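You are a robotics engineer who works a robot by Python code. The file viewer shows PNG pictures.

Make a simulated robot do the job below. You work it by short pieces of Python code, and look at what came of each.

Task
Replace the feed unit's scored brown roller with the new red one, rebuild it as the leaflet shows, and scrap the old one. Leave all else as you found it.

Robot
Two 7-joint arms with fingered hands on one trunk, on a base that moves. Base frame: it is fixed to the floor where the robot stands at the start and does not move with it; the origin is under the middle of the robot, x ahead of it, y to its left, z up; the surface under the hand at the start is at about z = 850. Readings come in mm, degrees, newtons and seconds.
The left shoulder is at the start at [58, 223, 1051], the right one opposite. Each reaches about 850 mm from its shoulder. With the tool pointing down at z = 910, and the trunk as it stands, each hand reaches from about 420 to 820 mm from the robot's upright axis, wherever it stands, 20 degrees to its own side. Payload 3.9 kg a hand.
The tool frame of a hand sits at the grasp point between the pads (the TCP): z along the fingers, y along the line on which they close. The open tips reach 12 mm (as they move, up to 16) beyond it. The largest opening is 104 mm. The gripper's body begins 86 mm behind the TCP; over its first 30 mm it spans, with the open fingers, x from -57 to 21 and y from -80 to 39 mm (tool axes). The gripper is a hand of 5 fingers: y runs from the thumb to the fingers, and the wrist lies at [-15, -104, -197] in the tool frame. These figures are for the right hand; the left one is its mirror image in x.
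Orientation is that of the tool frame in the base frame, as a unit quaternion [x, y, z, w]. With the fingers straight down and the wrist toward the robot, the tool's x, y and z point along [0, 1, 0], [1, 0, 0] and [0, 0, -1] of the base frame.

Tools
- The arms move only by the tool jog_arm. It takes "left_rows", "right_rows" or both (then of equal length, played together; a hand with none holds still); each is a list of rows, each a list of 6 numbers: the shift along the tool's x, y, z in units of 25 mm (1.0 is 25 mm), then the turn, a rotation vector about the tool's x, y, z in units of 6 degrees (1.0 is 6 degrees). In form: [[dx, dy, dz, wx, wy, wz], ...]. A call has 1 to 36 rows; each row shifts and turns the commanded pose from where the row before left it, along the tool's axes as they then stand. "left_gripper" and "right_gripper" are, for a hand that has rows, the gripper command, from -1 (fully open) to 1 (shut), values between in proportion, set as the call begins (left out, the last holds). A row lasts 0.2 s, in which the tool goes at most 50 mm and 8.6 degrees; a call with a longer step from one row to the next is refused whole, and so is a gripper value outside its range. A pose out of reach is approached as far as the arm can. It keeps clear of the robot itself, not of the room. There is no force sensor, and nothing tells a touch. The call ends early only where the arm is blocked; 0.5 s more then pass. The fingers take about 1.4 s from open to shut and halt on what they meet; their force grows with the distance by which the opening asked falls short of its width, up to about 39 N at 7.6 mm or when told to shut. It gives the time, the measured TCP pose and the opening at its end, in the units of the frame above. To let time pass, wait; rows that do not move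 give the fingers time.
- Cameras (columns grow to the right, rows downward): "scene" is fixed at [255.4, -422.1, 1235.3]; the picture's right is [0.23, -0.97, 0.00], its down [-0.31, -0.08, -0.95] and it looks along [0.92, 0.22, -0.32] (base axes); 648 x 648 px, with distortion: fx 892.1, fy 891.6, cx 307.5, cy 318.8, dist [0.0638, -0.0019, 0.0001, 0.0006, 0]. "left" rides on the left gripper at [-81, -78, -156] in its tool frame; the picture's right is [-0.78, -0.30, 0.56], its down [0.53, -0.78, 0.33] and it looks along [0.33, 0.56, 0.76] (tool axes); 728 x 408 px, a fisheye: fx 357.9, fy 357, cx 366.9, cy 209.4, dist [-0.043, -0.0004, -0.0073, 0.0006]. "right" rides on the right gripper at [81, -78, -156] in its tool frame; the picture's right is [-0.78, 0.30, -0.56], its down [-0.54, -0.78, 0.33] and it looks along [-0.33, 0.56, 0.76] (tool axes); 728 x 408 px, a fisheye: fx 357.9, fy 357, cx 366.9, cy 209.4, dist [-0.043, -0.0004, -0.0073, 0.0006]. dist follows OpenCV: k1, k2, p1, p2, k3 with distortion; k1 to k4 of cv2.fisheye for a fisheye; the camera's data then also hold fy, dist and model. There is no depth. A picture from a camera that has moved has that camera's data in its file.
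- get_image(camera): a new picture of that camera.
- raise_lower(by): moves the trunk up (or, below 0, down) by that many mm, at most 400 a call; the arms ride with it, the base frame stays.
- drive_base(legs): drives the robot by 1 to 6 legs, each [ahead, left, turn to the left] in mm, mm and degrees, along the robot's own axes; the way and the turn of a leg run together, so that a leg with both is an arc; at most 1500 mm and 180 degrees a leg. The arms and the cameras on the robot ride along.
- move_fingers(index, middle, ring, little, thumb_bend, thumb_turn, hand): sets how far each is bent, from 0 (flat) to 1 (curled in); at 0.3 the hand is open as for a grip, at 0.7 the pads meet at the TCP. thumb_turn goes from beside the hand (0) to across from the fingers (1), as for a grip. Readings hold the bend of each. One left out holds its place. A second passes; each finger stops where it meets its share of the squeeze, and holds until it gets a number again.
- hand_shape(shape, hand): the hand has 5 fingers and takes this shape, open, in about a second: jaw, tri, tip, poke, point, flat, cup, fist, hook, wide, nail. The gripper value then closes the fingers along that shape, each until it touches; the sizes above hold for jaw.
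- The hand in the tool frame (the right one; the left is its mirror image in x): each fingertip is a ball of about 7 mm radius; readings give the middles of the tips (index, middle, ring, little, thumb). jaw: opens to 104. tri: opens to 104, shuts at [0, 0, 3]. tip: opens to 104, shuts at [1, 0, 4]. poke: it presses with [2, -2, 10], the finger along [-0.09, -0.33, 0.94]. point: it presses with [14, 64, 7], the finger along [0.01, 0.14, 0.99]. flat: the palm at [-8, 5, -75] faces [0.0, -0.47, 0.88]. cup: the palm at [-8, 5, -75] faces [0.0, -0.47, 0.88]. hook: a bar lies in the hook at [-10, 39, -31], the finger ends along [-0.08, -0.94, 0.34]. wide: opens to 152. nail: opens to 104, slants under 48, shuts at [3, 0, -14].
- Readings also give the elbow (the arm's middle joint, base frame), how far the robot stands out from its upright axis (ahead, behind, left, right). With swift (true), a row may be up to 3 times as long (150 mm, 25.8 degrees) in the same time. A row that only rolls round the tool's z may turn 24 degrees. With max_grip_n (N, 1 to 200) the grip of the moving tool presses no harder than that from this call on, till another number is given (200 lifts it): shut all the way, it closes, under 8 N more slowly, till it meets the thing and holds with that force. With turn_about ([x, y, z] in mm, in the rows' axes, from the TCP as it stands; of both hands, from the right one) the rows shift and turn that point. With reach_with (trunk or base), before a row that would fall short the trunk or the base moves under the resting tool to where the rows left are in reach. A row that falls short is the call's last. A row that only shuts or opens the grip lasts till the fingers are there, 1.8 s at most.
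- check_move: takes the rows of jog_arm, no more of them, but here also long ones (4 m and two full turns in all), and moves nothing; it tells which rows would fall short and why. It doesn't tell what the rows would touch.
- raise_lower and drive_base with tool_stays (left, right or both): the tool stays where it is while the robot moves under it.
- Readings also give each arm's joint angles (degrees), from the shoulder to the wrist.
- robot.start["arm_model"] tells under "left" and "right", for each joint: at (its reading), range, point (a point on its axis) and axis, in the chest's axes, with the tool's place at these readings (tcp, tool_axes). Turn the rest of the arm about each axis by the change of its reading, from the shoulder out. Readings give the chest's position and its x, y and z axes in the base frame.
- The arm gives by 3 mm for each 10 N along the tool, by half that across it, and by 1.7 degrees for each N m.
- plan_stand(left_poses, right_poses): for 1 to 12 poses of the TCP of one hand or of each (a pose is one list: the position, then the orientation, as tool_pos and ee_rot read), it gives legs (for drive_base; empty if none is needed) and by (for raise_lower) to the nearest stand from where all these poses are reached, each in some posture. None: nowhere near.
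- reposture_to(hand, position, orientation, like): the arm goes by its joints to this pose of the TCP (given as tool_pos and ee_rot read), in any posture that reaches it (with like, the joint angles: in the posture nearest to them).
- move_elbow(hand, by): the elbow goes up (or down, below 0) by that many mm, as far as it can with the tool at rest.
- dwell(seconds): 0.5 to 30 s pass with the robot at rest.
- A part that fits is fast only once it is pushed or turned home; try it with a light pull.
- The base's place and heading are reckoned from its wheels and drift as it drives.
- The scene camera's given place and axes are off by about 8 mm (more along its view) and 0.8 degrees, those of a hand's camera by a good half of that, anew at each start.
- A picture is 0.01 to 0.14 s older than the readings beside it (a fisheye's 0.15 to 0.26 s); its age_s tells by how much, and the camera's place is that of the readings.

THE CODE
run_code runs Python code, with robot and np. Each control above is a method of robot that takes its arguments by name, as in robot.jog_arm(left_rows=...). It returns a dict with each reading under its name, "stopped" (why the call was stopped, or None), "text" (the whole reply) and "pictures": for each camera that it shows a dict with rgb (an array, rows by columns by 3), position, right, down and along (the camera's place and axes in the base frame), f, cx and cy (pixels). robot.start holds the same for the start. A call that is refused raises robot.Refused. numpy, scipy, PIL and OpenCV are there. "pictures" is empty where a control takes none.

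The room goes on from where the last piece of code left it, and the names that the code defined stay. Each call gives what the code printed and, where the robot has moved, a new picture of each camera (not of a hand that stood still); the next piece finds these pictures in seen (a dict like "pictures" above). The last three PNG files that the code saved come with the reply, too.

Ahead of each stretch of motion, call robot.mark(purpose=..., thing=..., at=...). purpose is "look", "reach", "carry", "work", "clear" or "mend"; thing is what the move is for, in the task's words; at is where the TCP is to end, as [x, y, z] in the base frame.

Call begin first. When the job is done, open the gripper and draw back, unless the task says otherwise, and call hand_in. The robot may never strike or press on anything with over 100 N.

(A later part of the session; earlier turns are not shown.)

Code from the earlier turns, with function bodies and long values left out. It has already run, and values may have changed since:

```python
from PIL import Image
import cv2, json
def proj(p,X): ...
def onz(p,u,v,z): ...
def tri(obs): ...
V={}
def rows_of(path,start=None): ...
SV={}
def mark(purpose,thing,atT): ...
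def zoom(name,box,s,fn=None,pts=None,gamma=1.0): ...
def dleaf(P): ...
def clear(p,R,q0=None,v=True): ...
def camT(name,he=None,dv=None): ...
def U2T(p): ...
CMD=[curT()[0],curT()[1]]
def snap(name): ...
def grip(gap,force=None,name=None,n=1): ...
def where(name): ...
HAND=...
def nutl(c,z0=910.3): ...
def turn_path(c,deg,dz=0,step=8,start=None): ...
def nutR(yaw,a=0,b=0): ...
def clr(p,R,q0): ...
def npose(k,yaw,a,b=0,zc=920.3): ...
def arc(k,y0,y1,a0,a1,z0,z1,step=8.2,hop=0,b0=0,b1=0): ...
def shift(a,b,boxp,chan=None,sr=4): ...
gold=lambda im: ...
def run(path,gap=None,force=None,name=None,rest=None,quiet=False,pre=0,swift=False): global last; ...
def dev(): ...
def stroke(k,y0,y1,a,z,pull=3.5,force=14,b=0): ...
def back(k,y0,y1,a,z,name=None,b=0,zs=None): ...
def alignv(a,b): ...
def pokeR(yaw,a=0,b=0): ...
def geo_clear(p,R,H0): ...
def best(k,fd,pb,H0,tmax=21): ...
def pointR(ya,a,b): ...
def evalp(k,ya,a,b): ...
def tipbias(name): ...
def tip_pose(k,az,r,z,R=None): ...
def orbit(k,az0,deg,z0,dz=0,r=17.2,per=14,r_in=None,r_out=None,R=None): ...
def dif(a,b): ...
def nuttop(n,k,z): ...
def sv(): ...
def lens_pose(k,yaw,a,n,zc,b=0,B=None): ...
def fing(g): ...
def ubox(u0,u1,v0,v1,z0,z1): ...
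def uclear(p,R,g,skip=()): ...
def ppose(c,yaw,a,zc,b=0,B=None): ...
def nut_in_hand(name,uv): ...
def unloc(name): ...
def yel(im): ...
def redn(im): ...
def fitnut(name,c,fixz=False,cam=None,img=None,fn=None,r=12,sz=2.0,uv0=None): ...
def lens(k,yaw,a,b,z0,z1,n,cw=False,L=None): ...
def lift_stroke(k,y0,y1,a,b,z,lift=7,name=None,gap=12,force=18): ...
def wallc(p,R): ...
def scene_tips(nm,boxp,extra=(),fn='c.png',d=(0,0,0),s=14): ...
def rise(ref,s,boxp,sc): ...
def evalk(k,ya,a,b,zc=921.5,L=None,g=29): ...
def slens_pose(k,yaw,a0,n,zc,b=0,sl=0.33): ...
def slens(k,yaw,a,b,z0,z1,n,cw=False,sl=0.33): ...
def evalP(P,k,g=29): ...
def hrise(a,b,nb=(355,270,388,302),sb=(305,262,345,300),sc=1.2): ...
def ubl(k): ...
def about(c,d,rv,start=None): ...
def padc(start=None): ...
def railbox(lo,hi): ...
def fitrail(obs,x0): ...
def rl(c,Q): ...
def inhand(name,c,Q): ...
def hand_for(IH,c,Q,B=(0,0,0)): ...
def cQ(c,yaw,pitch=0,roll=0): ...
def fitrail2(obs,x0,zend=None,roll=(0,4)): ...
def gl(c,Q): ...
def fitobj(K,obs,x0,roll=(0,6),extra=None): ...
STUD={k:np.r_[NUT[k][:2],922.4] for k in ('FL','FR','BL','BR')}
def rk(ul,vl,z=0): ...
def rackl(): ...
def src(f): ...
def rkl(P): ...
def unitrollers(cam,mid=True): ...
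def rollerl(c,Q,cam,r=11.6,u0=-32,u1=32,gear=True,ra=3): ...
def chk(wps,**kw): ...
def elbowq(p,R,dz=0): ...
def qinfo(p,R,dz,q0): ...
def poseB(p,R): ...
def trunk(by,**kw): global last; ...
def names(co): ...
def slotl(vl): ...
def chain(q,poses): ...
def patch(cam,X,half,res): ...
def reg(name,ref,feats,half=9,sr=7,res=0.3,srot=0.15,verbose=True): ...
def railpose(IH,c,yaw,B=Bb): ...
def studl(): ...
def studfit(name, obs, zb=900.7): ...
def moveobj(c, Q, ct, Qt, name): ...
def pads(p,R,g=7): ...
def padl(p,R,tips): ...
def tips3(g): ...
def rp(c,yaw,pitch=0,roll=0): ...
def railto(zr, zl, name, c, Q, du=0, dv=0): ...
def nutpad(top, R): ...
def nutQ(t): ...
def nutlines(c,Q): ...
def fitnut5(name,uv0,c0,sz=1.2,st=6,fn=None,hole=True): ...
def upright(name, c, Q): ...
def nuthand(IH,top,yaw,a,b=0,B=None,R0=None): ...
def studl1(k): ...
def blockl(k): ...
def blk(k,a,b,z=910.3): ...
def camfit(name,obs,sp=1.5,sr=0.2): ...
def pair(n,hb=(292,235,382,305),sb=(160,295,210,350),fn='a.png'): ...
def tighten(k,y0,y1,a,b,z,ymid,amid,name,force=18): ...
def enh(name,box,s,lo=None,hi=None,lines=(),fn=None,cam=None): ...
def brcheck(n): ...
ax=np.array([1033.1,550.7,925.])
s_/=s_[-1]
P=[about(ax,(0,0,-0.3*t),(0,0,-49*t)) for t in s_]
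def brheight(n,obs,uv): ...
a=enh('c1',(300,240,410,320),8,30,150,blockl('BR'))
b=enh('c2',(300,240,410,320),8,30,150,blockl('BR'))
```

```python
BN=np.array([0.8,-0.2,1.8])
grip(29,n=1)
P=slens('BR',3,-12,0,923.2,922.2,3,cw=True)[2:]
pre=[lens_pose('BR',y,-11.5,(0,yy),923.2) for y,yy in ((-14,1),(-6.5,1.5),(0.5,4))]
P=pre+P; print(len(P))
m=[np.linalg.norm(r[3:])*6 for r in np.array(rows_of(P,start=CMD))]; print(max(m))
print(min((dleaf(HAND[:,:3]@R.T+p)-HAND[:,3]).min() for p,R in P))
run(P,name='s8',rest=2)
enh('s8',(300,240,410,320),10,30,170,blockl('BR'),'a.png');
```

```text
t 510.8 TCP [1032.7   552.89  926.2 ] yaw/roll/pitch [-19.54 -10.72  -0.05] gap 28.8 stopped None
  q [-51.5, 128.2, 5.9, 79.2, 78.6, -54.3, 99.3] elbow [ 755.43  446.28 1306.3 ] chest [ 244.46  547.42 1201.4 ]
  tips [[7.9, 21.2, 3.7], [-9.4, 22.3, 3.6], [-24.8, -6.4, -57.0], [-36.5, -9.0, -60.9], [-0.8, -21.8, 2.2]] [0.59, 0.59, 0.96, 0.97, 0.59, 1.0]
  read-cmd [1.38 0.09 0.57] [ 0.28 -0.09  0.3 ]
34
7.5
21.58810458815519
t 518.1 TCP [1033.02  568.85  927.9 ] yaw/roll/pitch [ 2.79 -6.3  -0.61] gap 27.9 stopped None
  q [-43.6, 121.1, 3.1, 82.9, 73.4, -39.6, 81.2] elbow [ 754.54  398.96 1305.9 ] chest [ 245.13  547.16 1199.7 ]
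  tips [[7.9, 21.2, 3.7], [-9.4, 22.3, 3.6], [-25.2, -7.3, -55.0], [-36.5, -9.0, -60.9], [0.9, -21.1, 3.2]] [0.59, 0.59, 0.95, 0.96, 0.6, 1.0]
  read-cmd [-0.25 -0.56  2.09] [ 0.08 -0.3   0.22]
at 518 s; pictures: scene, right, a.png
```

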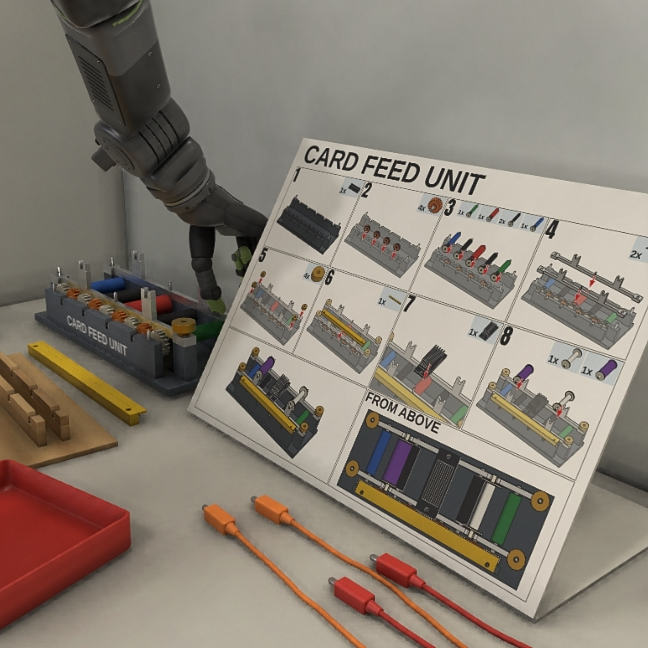

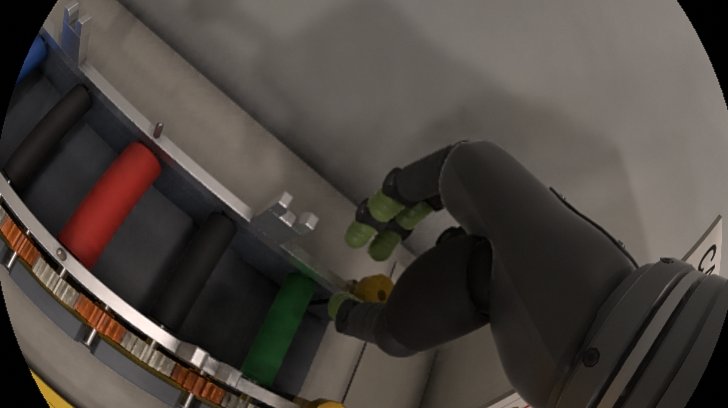

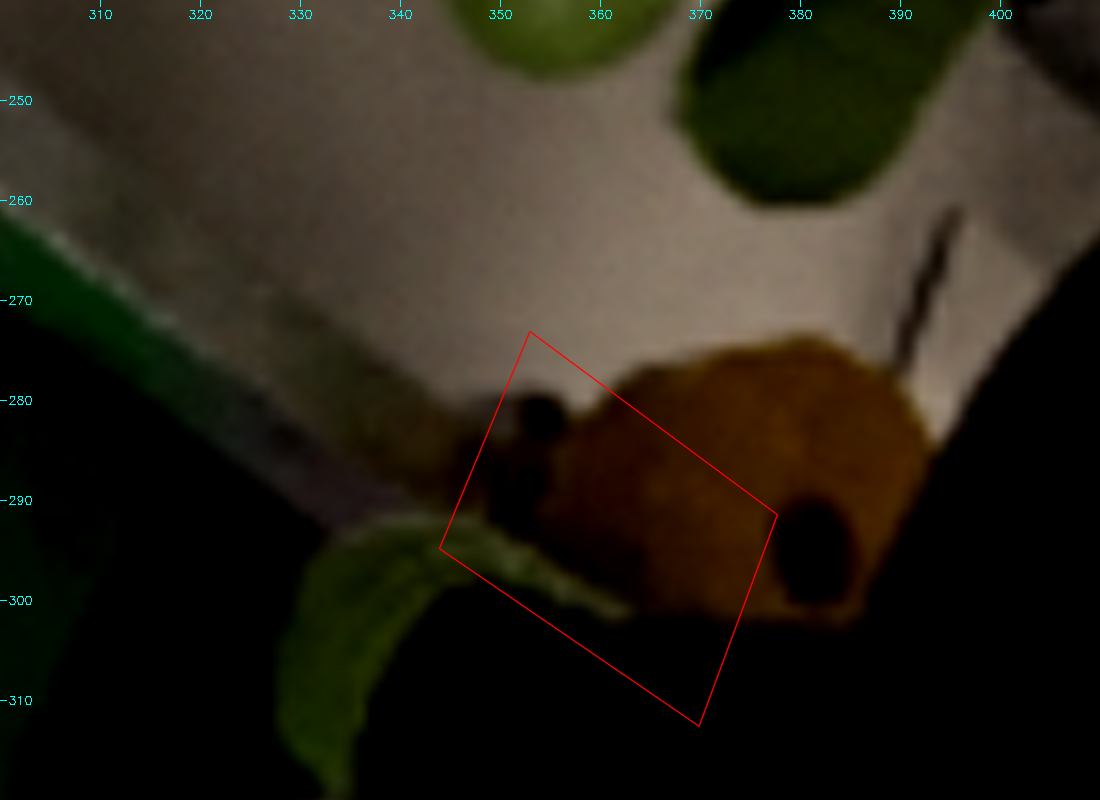

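```python
snap('s8')
a=enh('s8',(330,255,400,315),12,30,150,()); b=enh('c1',(330,255,400,315),12,30,150,())
Image.fromarray(np.hstack([a,b])).save('a.png')
a=zoom('s8',(120,100,420,400),3,gamma=0.7); b=zoom('c1',(120,100,420,400),3,gamma=0.7)
Image.fromarray(np.hstack([a,b])).save('b.png')
print(shift(SV['r0'],SV['s8'],(305,150,400,200),None,sr=3),shift(SV['q12'],SV['s8'],(305,150,400,200),None,sr=3))
```

```text
(0.0, 0.0, 0.98) (0.0, 0.0, 0.99)
at 518 s; pictures: a.png, b.png
```

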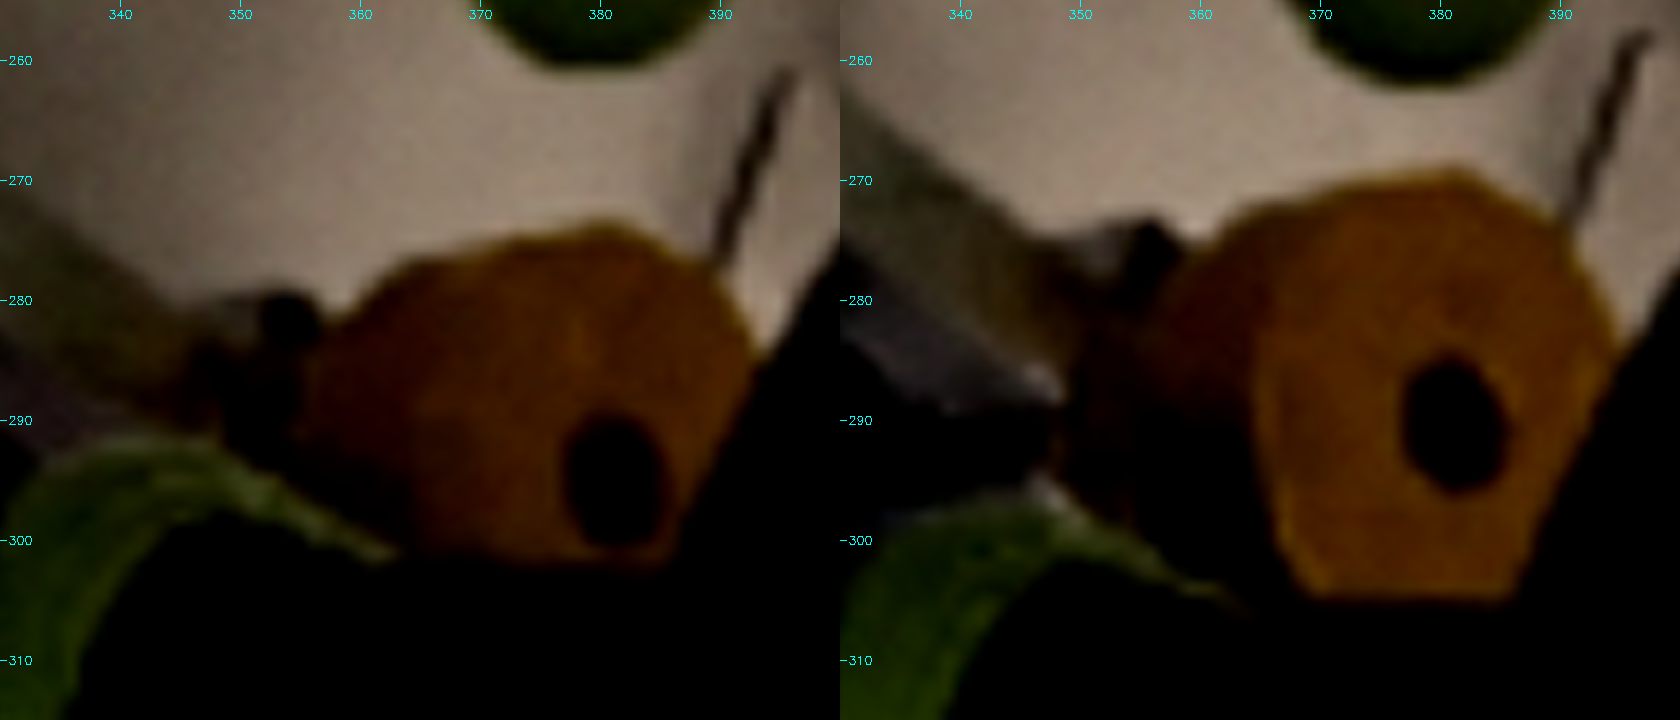

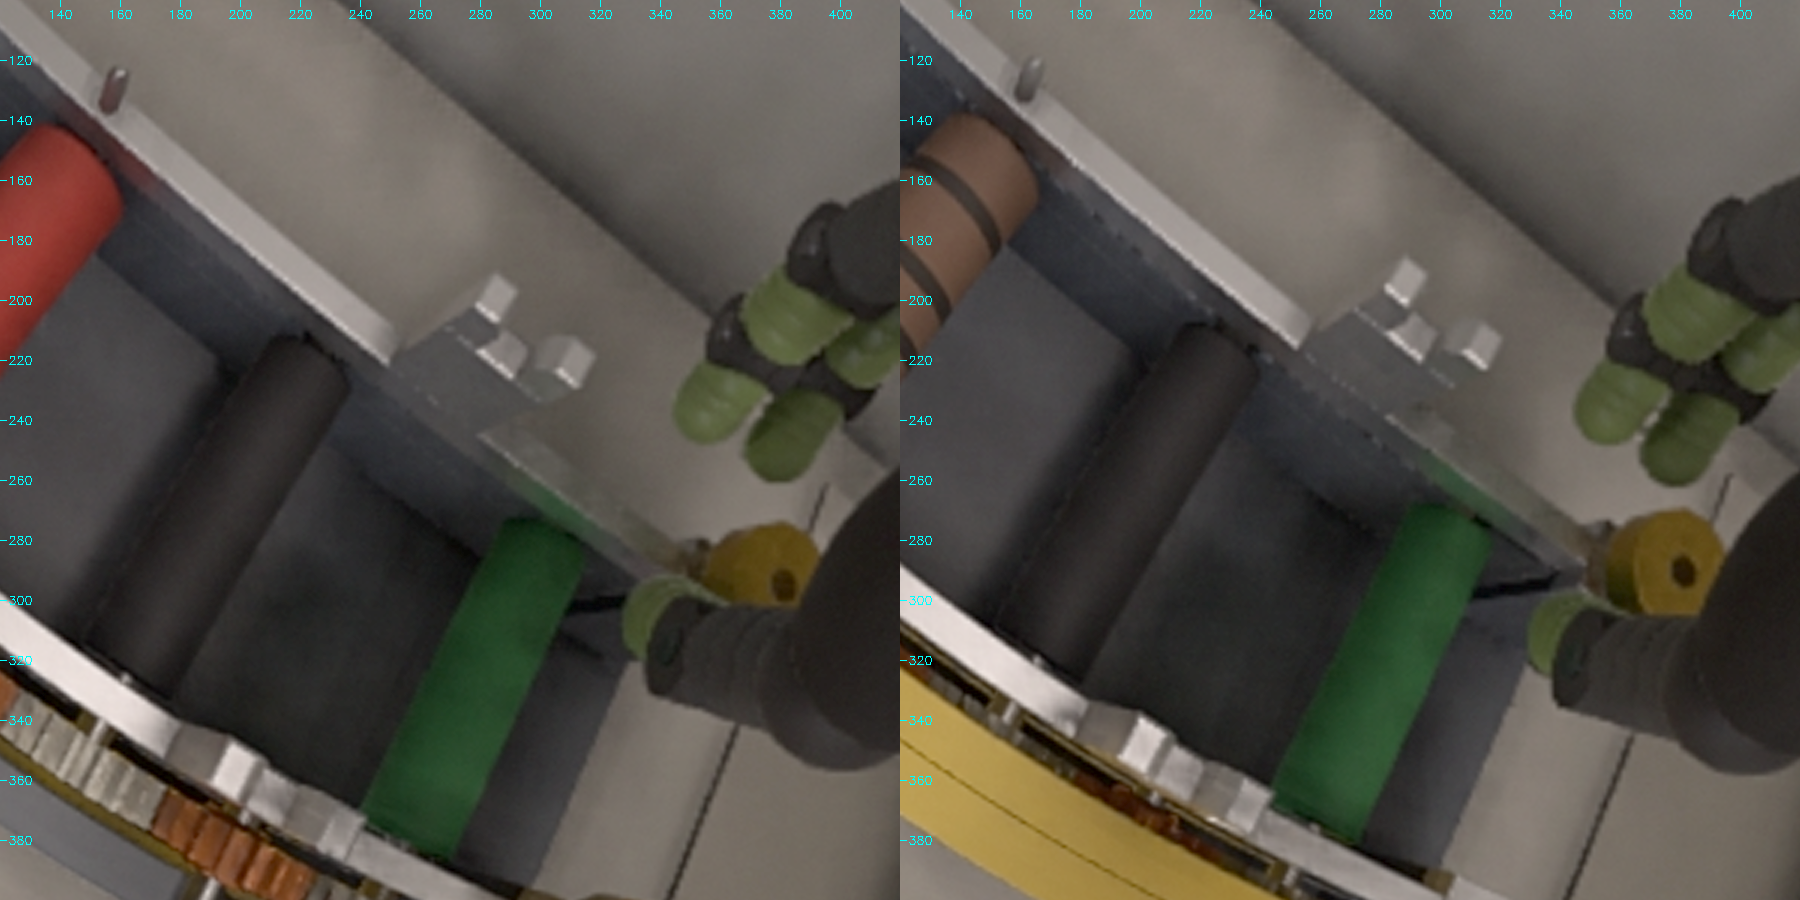

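```python
pBRl=lambda dv: U2T([38,-75+dv,943.5])
def brh(n,corner,uv,postl,postr):
    brheight(n,[(blk('BR',7.5,10.7),corner),(PL_,postl),(PR_,postr)],uv)
# post tip centres from the registered hover view
PL_=onz(camT('s2'),297.7,139.7,943.5); PR_=onz(camT('s2'),311,165,943.5); print(PL_,PR_)
X,res=tri([(camT('s2'),297.7,139.7),(camT('c1'),289.5,190.5)]); print(X,res)
brh('c1',(355.9,273),(381.1,290.3),(289.5,191),(315,213.5))
brh('s8',(354.3,279),(381.1,295),(286.3,197),(312.3,219.5))
a=zoom('s8',(265,175,330,240),12,gamma=0.8); b=zoom('c1',(265,175,330,240),12,gamma=0.8); c_0=zoom('s2',(270,120,335,185),12,gamma=0.8)
Image.fromarray(np.hstack([a,b,c_0])).save('a.png')
```

```text
[1033.88  629.9   943.5 ] [1034.07  614.56  943.5 ]
[1031.36  628.66  947.27] [array([2. , 0.1]), array([-2.3,  0.8])]
dv [-0.58  2.99  0.27 -0.08  0.01  0.12] [ 0.5  0.2 -0.5  0.7 -0.  -1. ]
c1 true [1032.25  570.58  927.28] [ 2.88 -6.13 -0.1 ] true-cmd [0.17 2.18 1.96] [0.26 0.22 0.31]
c1 nut top at [1031.95  552.16  926.  ] n 33 mad 0.1
c1 hole px [381.5 291.1] height on axis 924.85 miss 0.34
dv [ 2.27  1.68 -0.45  0.05 -0.09  0.16] [-0.  -0.1 -0.2  0.8  0.1 -0.8]
s8 true [1035.8   570.91  927.5 ] [ 2.95 -6.25 -0.72] true-cmd [2.52 1.5  1.69] [ 0.13 -0.39  0.38]
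s8 nut top at [1033.34  551.5   926.  ] n 31 mad 0.04
s8 hole px [381.1 295.4] height on axis 926.30 miss 0.38
at 518 s; pictures: none, as the robot has not moved
```

```python
BN=np.array([1.4,0.4,1.8])
run(slens('BR',3,-12,0,922.1,921.1,3,cw=True),name='s9',rest=3)
a=enh('s8',(330,255,400,315),12,30,150,()); b=enh('s9',(330,255,400,315),12,30,150,())
Image.fromarray(np.hstack([a,b])).save('a.png')
def hr2(a,b):
    s1=shift(V[a][0],V[b][0],(372,270,388,300),None,sr=7); s2=shift(V[a][0],V[b][0],(335,268,358,286),None,sr=7); d=np.array(s1[:2])-s2[:2]; print(s1,s2,'rise ~%.2f'%(d@np.array([1.2,-0.45])/1.64))
hr2('s8','s9')
```

```text
t 525.5 TCP [1032.75  568.9   929.  ] yaw/roll/pitch [ 2.61 -6.15 -0.29] gap 28.1 stopped None
  q [-43.1, 120.2, 4.0, 83.0, 73.2, -40.5, 80.5] elbow [ 754.42  398.26 1301.7 ] chest [ 245.4   547.47 1199.3 ]
  tips [[8.5, 22.3, 3.8], [-8.1, 22.6, 3.4], [-25.2, -7.3, -55.0], [-36.5, -9.0, -60.9], [0.5, -22.6, 2.7]] [0.59, 0.59, 0.95, 0.96, 0.6, 1.0]
  read-cmd [0.07 0.09 4.29] [ 0.23 -0.    0.05]
(-1.8, -2.34, 0.98) (-0.2, -2.56, 0.99) rise ~-1.23
at 526 s; pictures: scene, a.png
```

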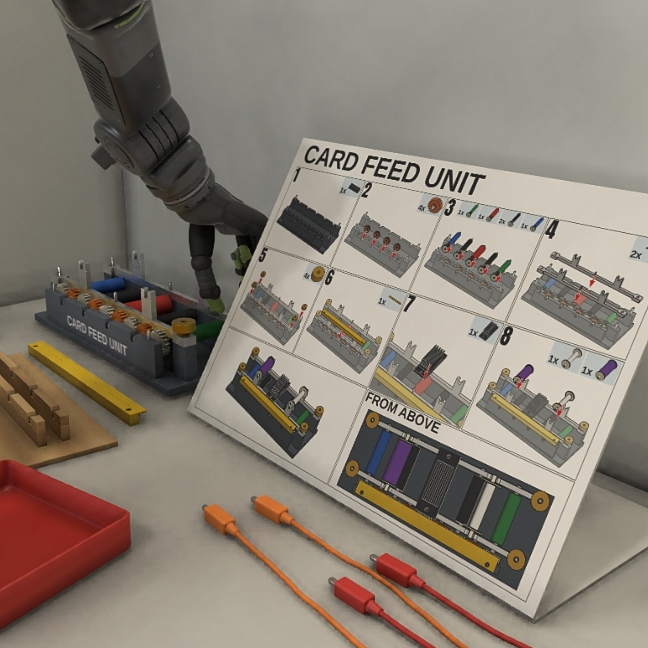

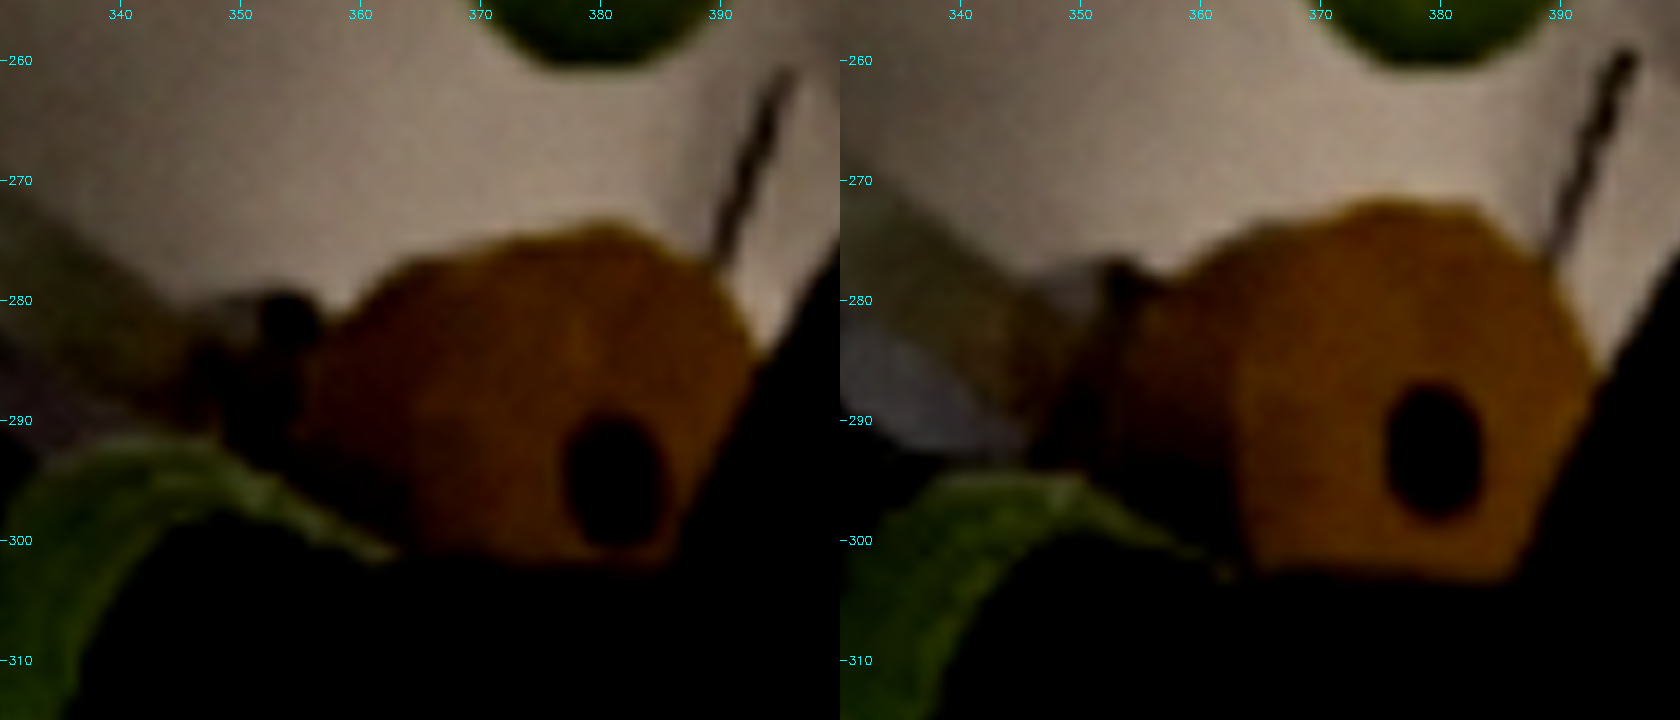

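```python
hr2('c1','s9'); hr2('c1','c2')
run(slens('BR',3,-12,0,921.0,920.3,2,cw=True),name='s10',rest=3)
hr2('s9','s10'); hr2('c1','s10')
a=enh('s9',(330,255,400,315),12,30,150,()); b=enh('s10',(330,255,400,315),12,30,150,())
Image.fromarray(np.hstack([a,b])).save('a.png')
```

```text
(-1.6, 2.29, 0.97) (-2.02, 3.27, 0.95) rise ~0.58
(1.59, -1.29, 0.97) (-0.17, -0.73, 0.99) rise ~1.44
t 530.6 TCP [1031.99  566.66  925.9 ] yaw/roll/pitch [ 2.67 -6.41 -0.3 ] gap 29.3 stopped None
  q [-43.0, 120.3, 3.4, 83.4, 72.9, -40.3, 81.1] elbow [ 752.27  396.28 1303.2 ] chest [ 244.65  547.67 1197.6 ]
  tips [[9.4, 21.2, 3.6], [-7.6, 20.4, 4.3], [-25.2, -7.3, -55.0], [-36.5, -9.0, -60.9], [0.5, -22.6, 2.7]] [0.59, 0.59, 0.95, 0.96, 0.58, 1.0]
  read-cmd [-0.69 -2.14  1.99] [-0.03  0.    0.1 ]
(0.77, -3.36, 0.98) (0.85, -3.42, 0.98) rise ~-0.07
(-0.87, -1.14, 0.94) (-1.22, -0.15, 0.96) rise ~0.53
at 531 s; pictures: scene, right, a.png
```

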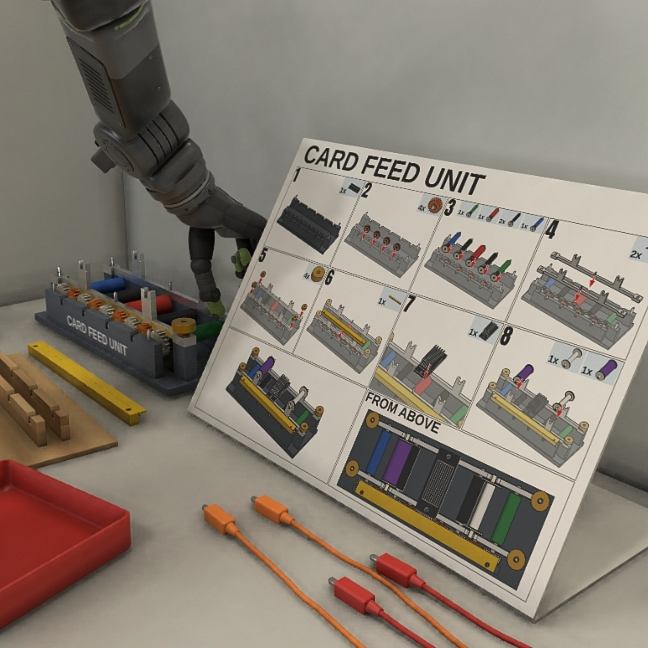

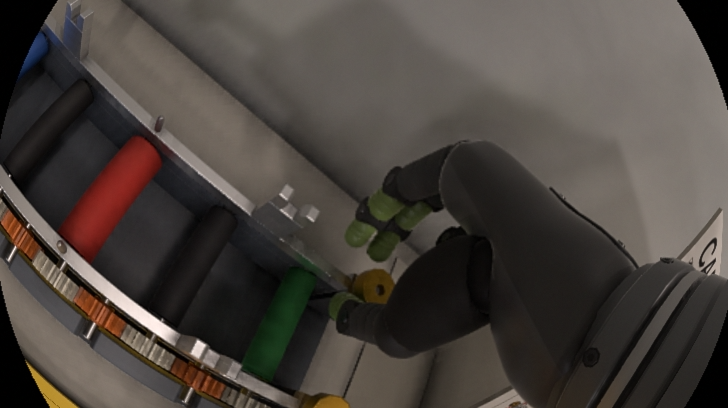

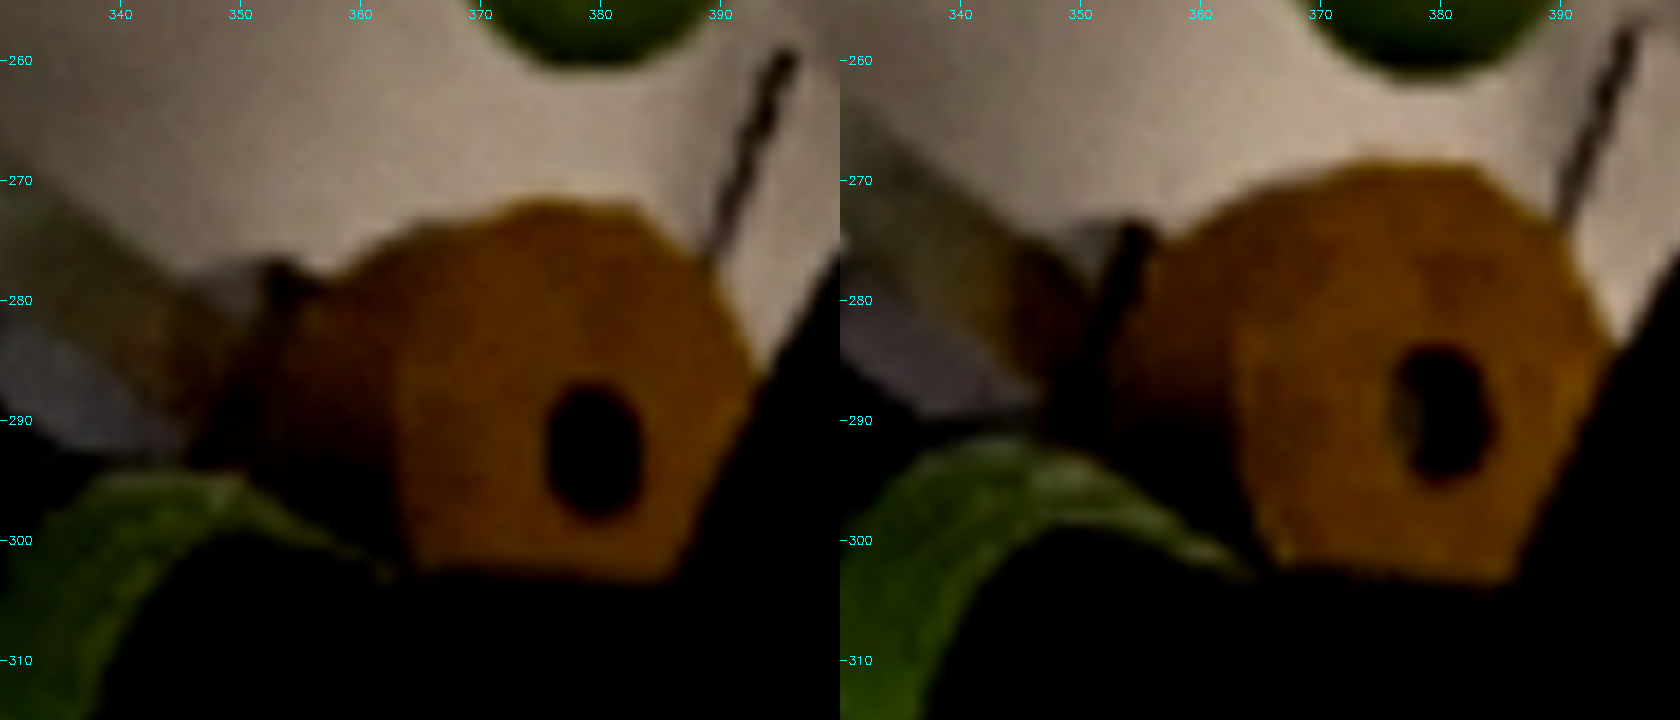

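```python
BN=np.array([0.8,0.0,1.8])
tighten('BR',30,-23,-12,0,920.5,3,-9,'s11')
print(shift(SV['r0'],SV['s11'],(305,150,400,200),None,sr=3))
```

```text
closed 15.5 [[9.7, 15.2, 4.2], [-8.9, 12.9, 3.0], [0.4, -16.5, 3.8]] [ 0.93 -2.21  4.32] [ 0.42 -0.41 -0.05]
turned 15.1 [[8.4, 13.7, 3.4], [-8.9, 14.6, 3.8], [-2.1, -15.6, 3.1]] [ 0.01 -1.88  1.32] [ 0.15 -0.45  0.37] twist 0.42
(0.0, 0.0, 1.0)
at 536 s; pictures: scene, right, b.png
```

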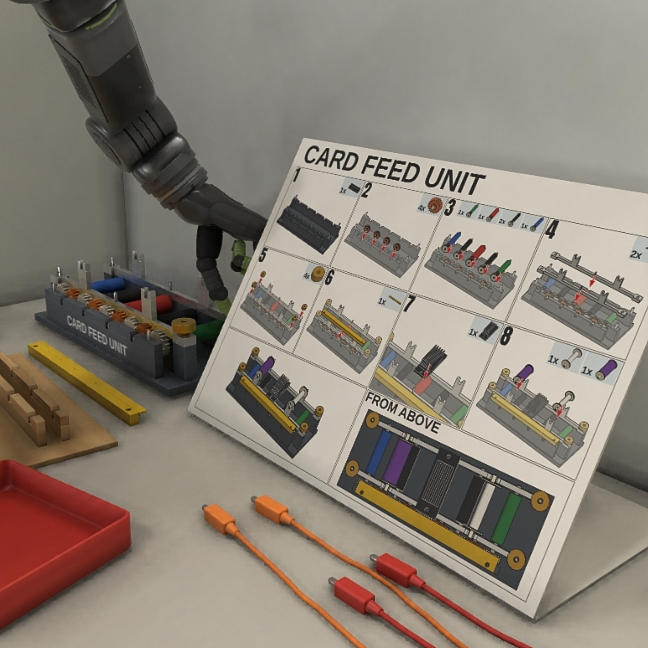

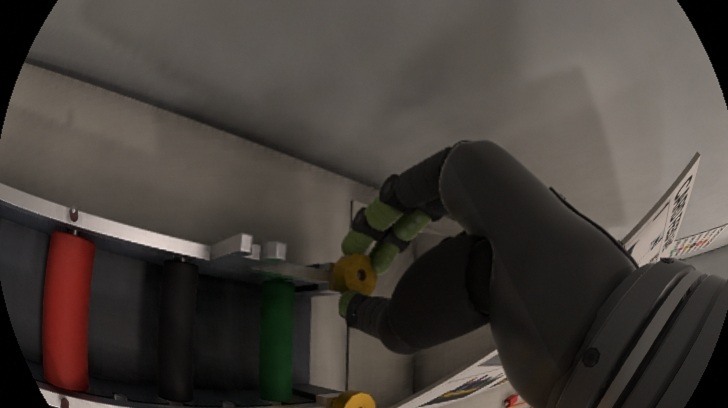

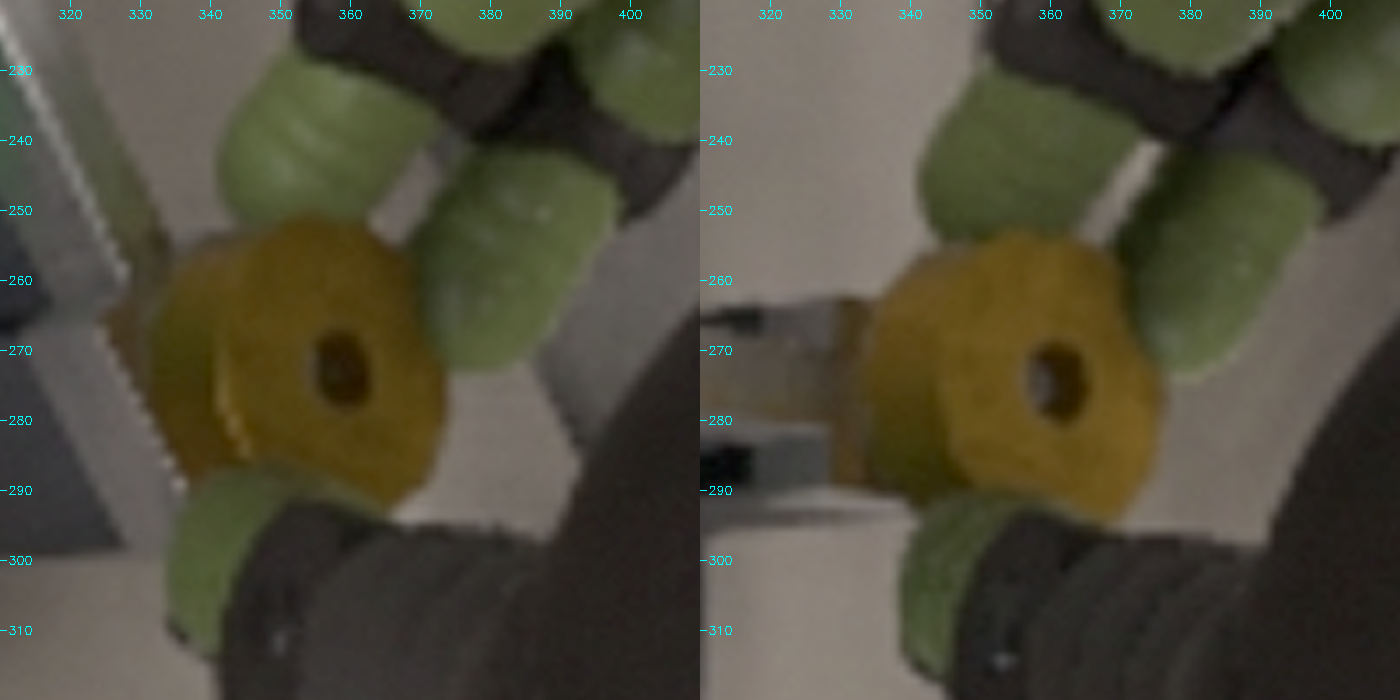

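```python
a=enh('s11',(315,245,385,305),12,15,130,()); b=enh('c0',(303,248,373,308),12,15,130,())
Image.fromarray(np.hstack([a,b])).save('a.png')
a=zoom('s11',(190,205,400,320),4.3,gamma=0.8); b=zoom('c0',(190,205,400,320),4.3,gamma=0.8)
Image.fromarray(np.hstack([a,b])).save('b.png')
```

```text
at 536 s; pictures: a.png, b.png
```

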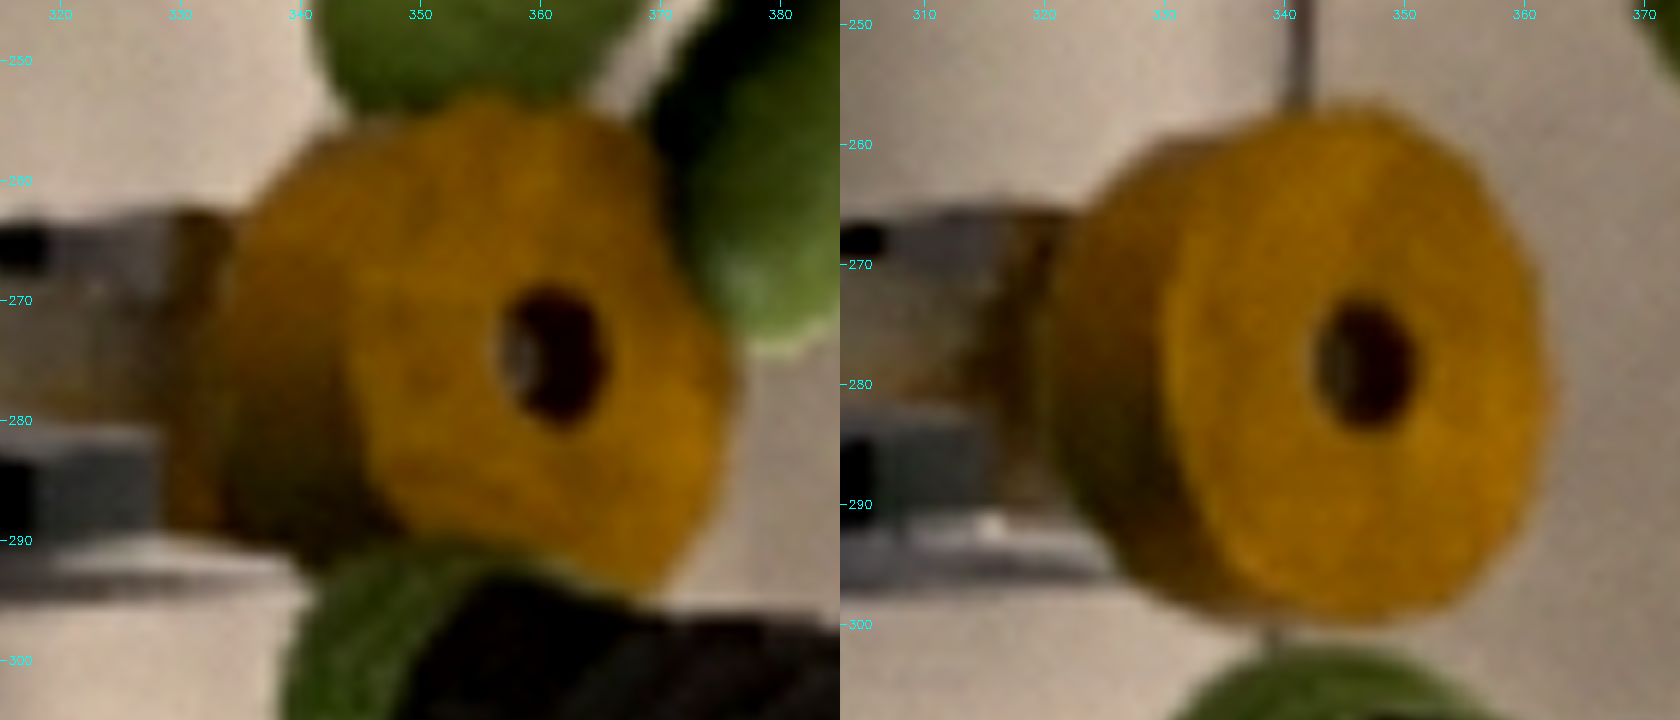

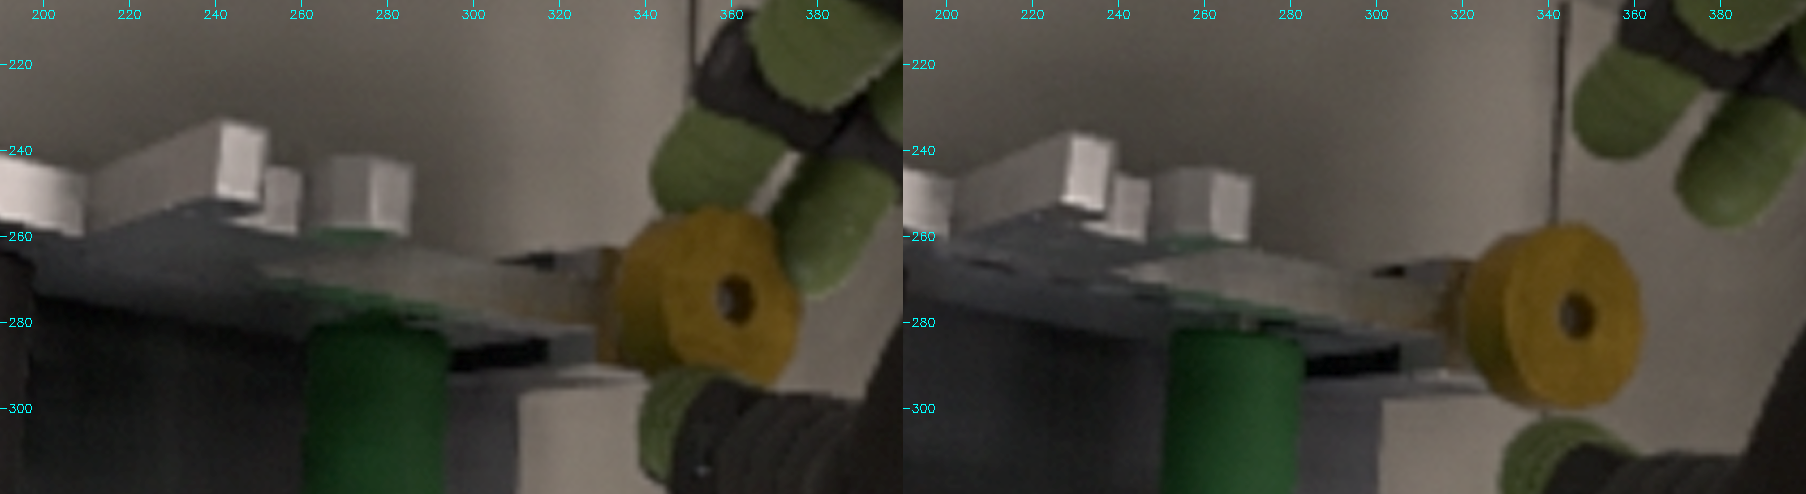

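```python
def facets(n,k,uv,z=924.9,N=(10,12,14,16),show=True):
    c_0=fitnut(n,np.r_[STUD[k][:2],z],fixz=True,uv0=uv); cam=camT(n); img=V[n][0]['rgb']; ch=cv2.GaussianBlur(redn(img),(0,0),0.4)[...,None]
    th=np.radians(np.arange(0,360,2.)); P=c_0+12*np.c_[np.cos(th),np.sin(th),0*th]; dirn=(c_0-cam['position'])[:2]; dirn/=np.linalg.norm(dirn); cs=np.c_[np.cos(th),np.sin(th)]@dirn
    Q=np.where((cs>0)[:,None],P,P-[0,0,8.6]); rr=np.arange(-1.5,1.51,0.05); out=[]
    for i in range(len(th)):
        pts=proj(cam,Q[i]+rr[:,None]*np.array([np.cos(th[i]),np.sin(th[i]),0])); val=cv2.remap(ch[...,0].astype(np.float32),pts[:,0].astype(np.float32)[None],pts[:,1].astype(np.float32)[None],cv2.INTER_CUBIC)[0]
        g=-np.gradient(val); g=np.maximum(g,0)**2; out.append((g@rr)/max(g.sum(),1e-9))
    return np.degrees(th),np.array(out),cs
import matplotlib; matplotlib.use('Agg'); import matplotlib.pyplot as plt
```

```text
Traceback (most recent call last):
  File "code290", line 10, in <module>
    import matplotlib; matplotlib.use('Agg'); import matplotlib.pyplot as plt
    ^^^^^^^^^^^^^^^^^
ModuleNotFoundError: No module named 'matplotlib'
at 536 s; pictures: none, as the robot has not moved
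```

```python
def rect(n,c_0,half=17,res=0.05,lo=15,hi=130):
    g=np.arange(-half,half,res); A,B=np.meshgrid(g,g,indexing='ij'); P=np.c_[c_0[0]-A.ravel(),c_0[1]-B.ravel(),np.full(A.size,c_0[2])]; uv=proj(camT(n),P).astype(np.float32)
    im=cv2.remap(V[n][0]['rgb'],uv[:,0].reshape(A.shape),uv[:,1].reshape(A.shape),cv2.INTER_CUBIC).astype(np.float32)
    im=np.ascontiguousarray(np.clip((im-lo)/(hi-lo)*255,0,255).astype(np.uint8)); m=int(half/res)
    for a_ in range(0,360,30): cv2.line(im,(int(m-13.2/res*np.sin(np.radians(a_))),int(m-13.2/res*np.cos(np.radians(a_)))),(int(m-15/res*np.sin(np.radians(a_))),int(m-15/res*np.cos(np.radians(a_)))),(255,0,0),1)
    return im
ims=[]
for n,uv in (('s10',(380.3,289.5)),('s11a',(359,273)),('s11',(361,274.8))):
    c_0=onz(camT(n),*uv,924.9); ims.append(rect(n,c_0,res=0.055))
Image.fromarray(np.hstack(ims)).save('a.png')
ims=[]
for n,uv in (('q10a',None),('q10',None),('q11',None)):
    c_0=fitnut(n,np.r_[STUD['FR'][:2],924.9],fixz=True); ims.append(rect(n,c_0,res=0.055))
Image.fromarray(np.hstack(ims)).save('b.png')
```

```text
q10a nut top at [957.28 552.48 924.9 ] n 58 mad 0.17
q10 nut top at [957.51 550.16 924.9 ] n 53 mad 0.09
q11 nut top at [956.88 549.75 924.9 ] n 55 mad 0.14
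at 536 s; pictures: a.png, b.png
```

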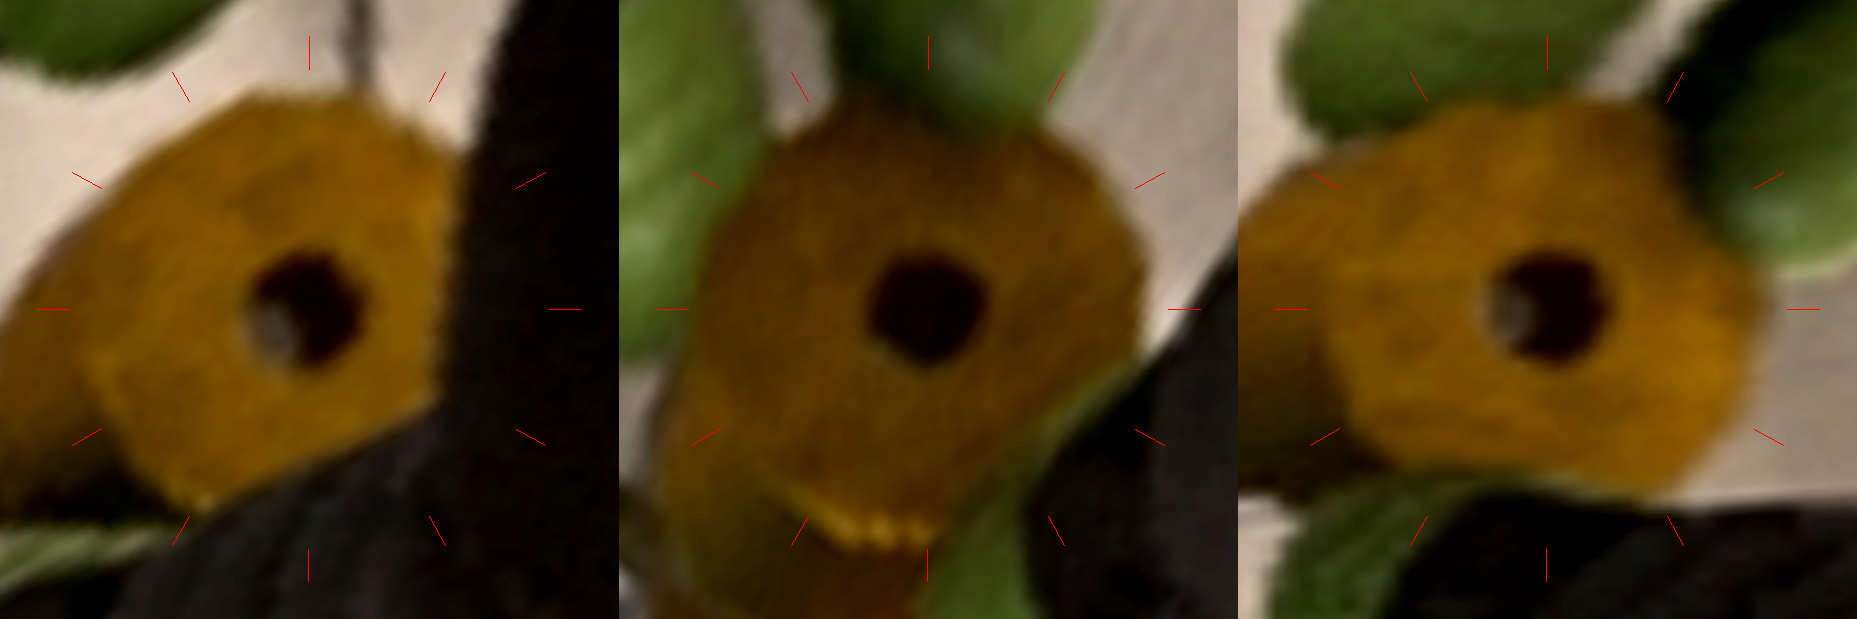

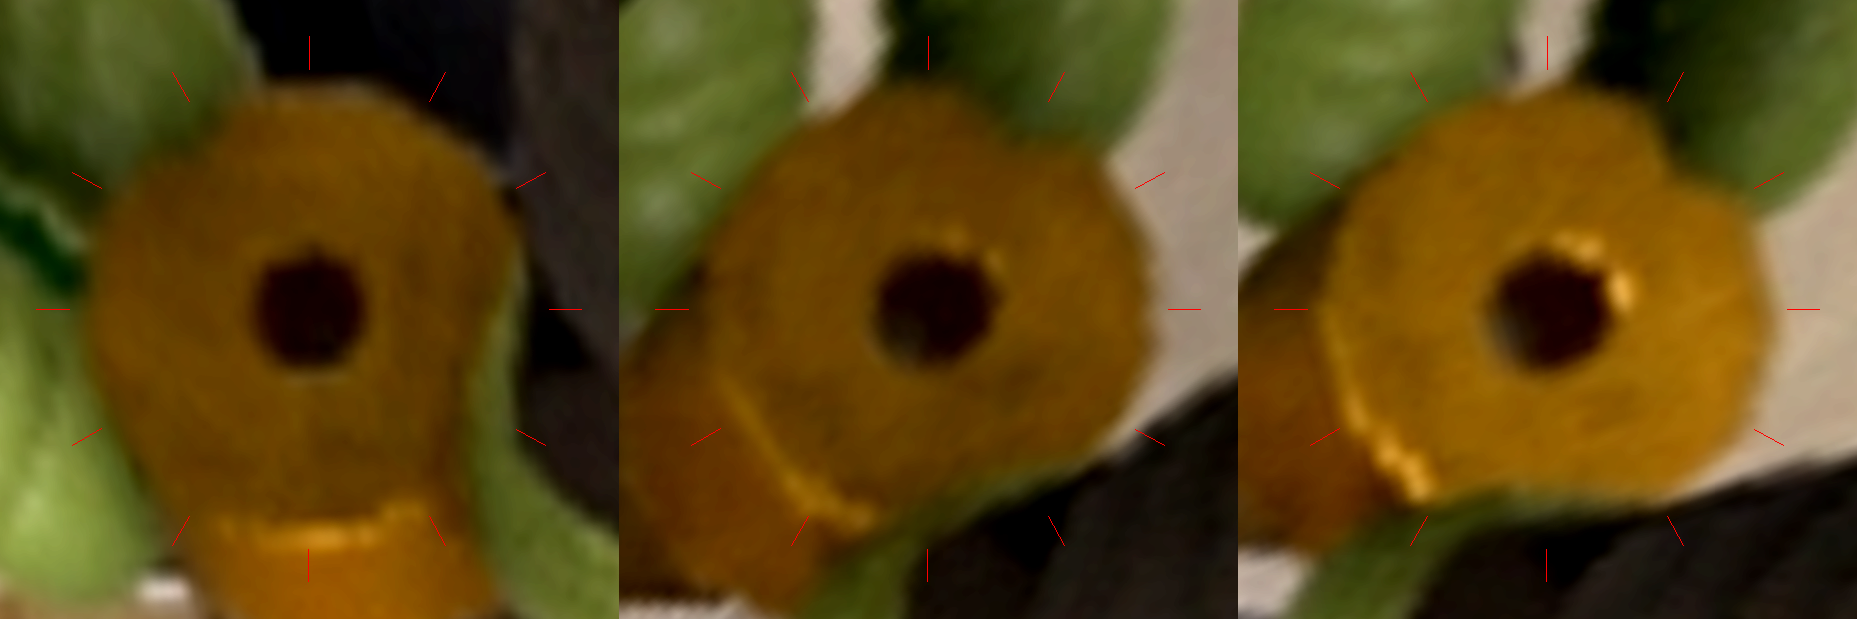

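```python
def avgpic(n,N=6):
    ims=[robot.get_image(camera='right')['pictures']['right']['rgb'].astype(np.float32) for _ in range(N)]
    p=dict(V[n][0]); p['rgb']=np.mean(ims,0).round().astype(np.uint8); V[n]=(p,V[n][1])
avgpic('s11')
P=arc('BR',-23,-34,-12,-12,920.2,920.2,step=6)
for p,R in P: clear(p,R)
d=min((dleaf(HAND[:,:3]@R.T+p)-HAND[:,3]).min() for p,R in P)
if d>11:
    run(P,name='s12',rest=2); avgpic('s12')
    ims=[]
    for n in ('s11','s12'):
        c_0=fitnut(n,np.r_[STUD['BR'][:2],924.9],fixz=True,uv0=(361,274.8)); ims.append(rect(n,c_0,res=0.045,lo=25,hi=120))
    Image.fromarray(np.hstack(ims)).save('a.png')
    Image.fromarray(np.hstack([enh(n,(325,245,385,305),14,25,120) for n in ('s11','s12')])).save('b.png')
```

```text
p [1032.04  552.82  923.88] q [-57. 130.  11.  71.  89. -59.  93.] err 0.0 elb [ 762.  459. 1292.] leaf hand 20 arm 118 wall 19
p [1032.16  552.81  923.88] q [-60. 131.  12.  67.  93. -62.  95.] err 0.0 elb [ 763.  469. 1287.] leaf hand 18 arm 120 wall 19
p [1032.22  552.81  923.88] q [-61. 131.  13.  66.  94. -64.  96.] err 0.0 elb [ 763.  474. 1284.] leaf hand 17 arm 121 wall 19
t 536.6 TCP [1031.91  550.51  925.4 ] yaw/roll/pitch [-34.57  -9.69   6.56] gap 15.0 stopped None
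  q [-59.0, 130.6, 12.0, 67.5, 93.0, -63.6, 96.7] elbow [ 763.47  474.08 1291.5 ] chest [ 243.14  548.09 1200.7 ]
  tips [[8.4, 13.7, 3.4], [-9.3, 13.6, 3.1], [-26.1, -4.7, -65.8], [-36.8, -4.4, -69.7], [-1.8, -16.9, 2.9]] [0.64, 0.66, 1.0, 1.0, 0.63, 1.0]
  read-cmd [-0.31 -2.29  1.52] [ 0.24 -0.21  0.44]
s11 nut top at [1031.05  550.06  924.9 ] n 47 mad 0.13
s12 nut top at [1031.08  550.22  924.9 ] n 49 mad 0.14
at 537 s; pictures: scene, right, a.png, b.png
```

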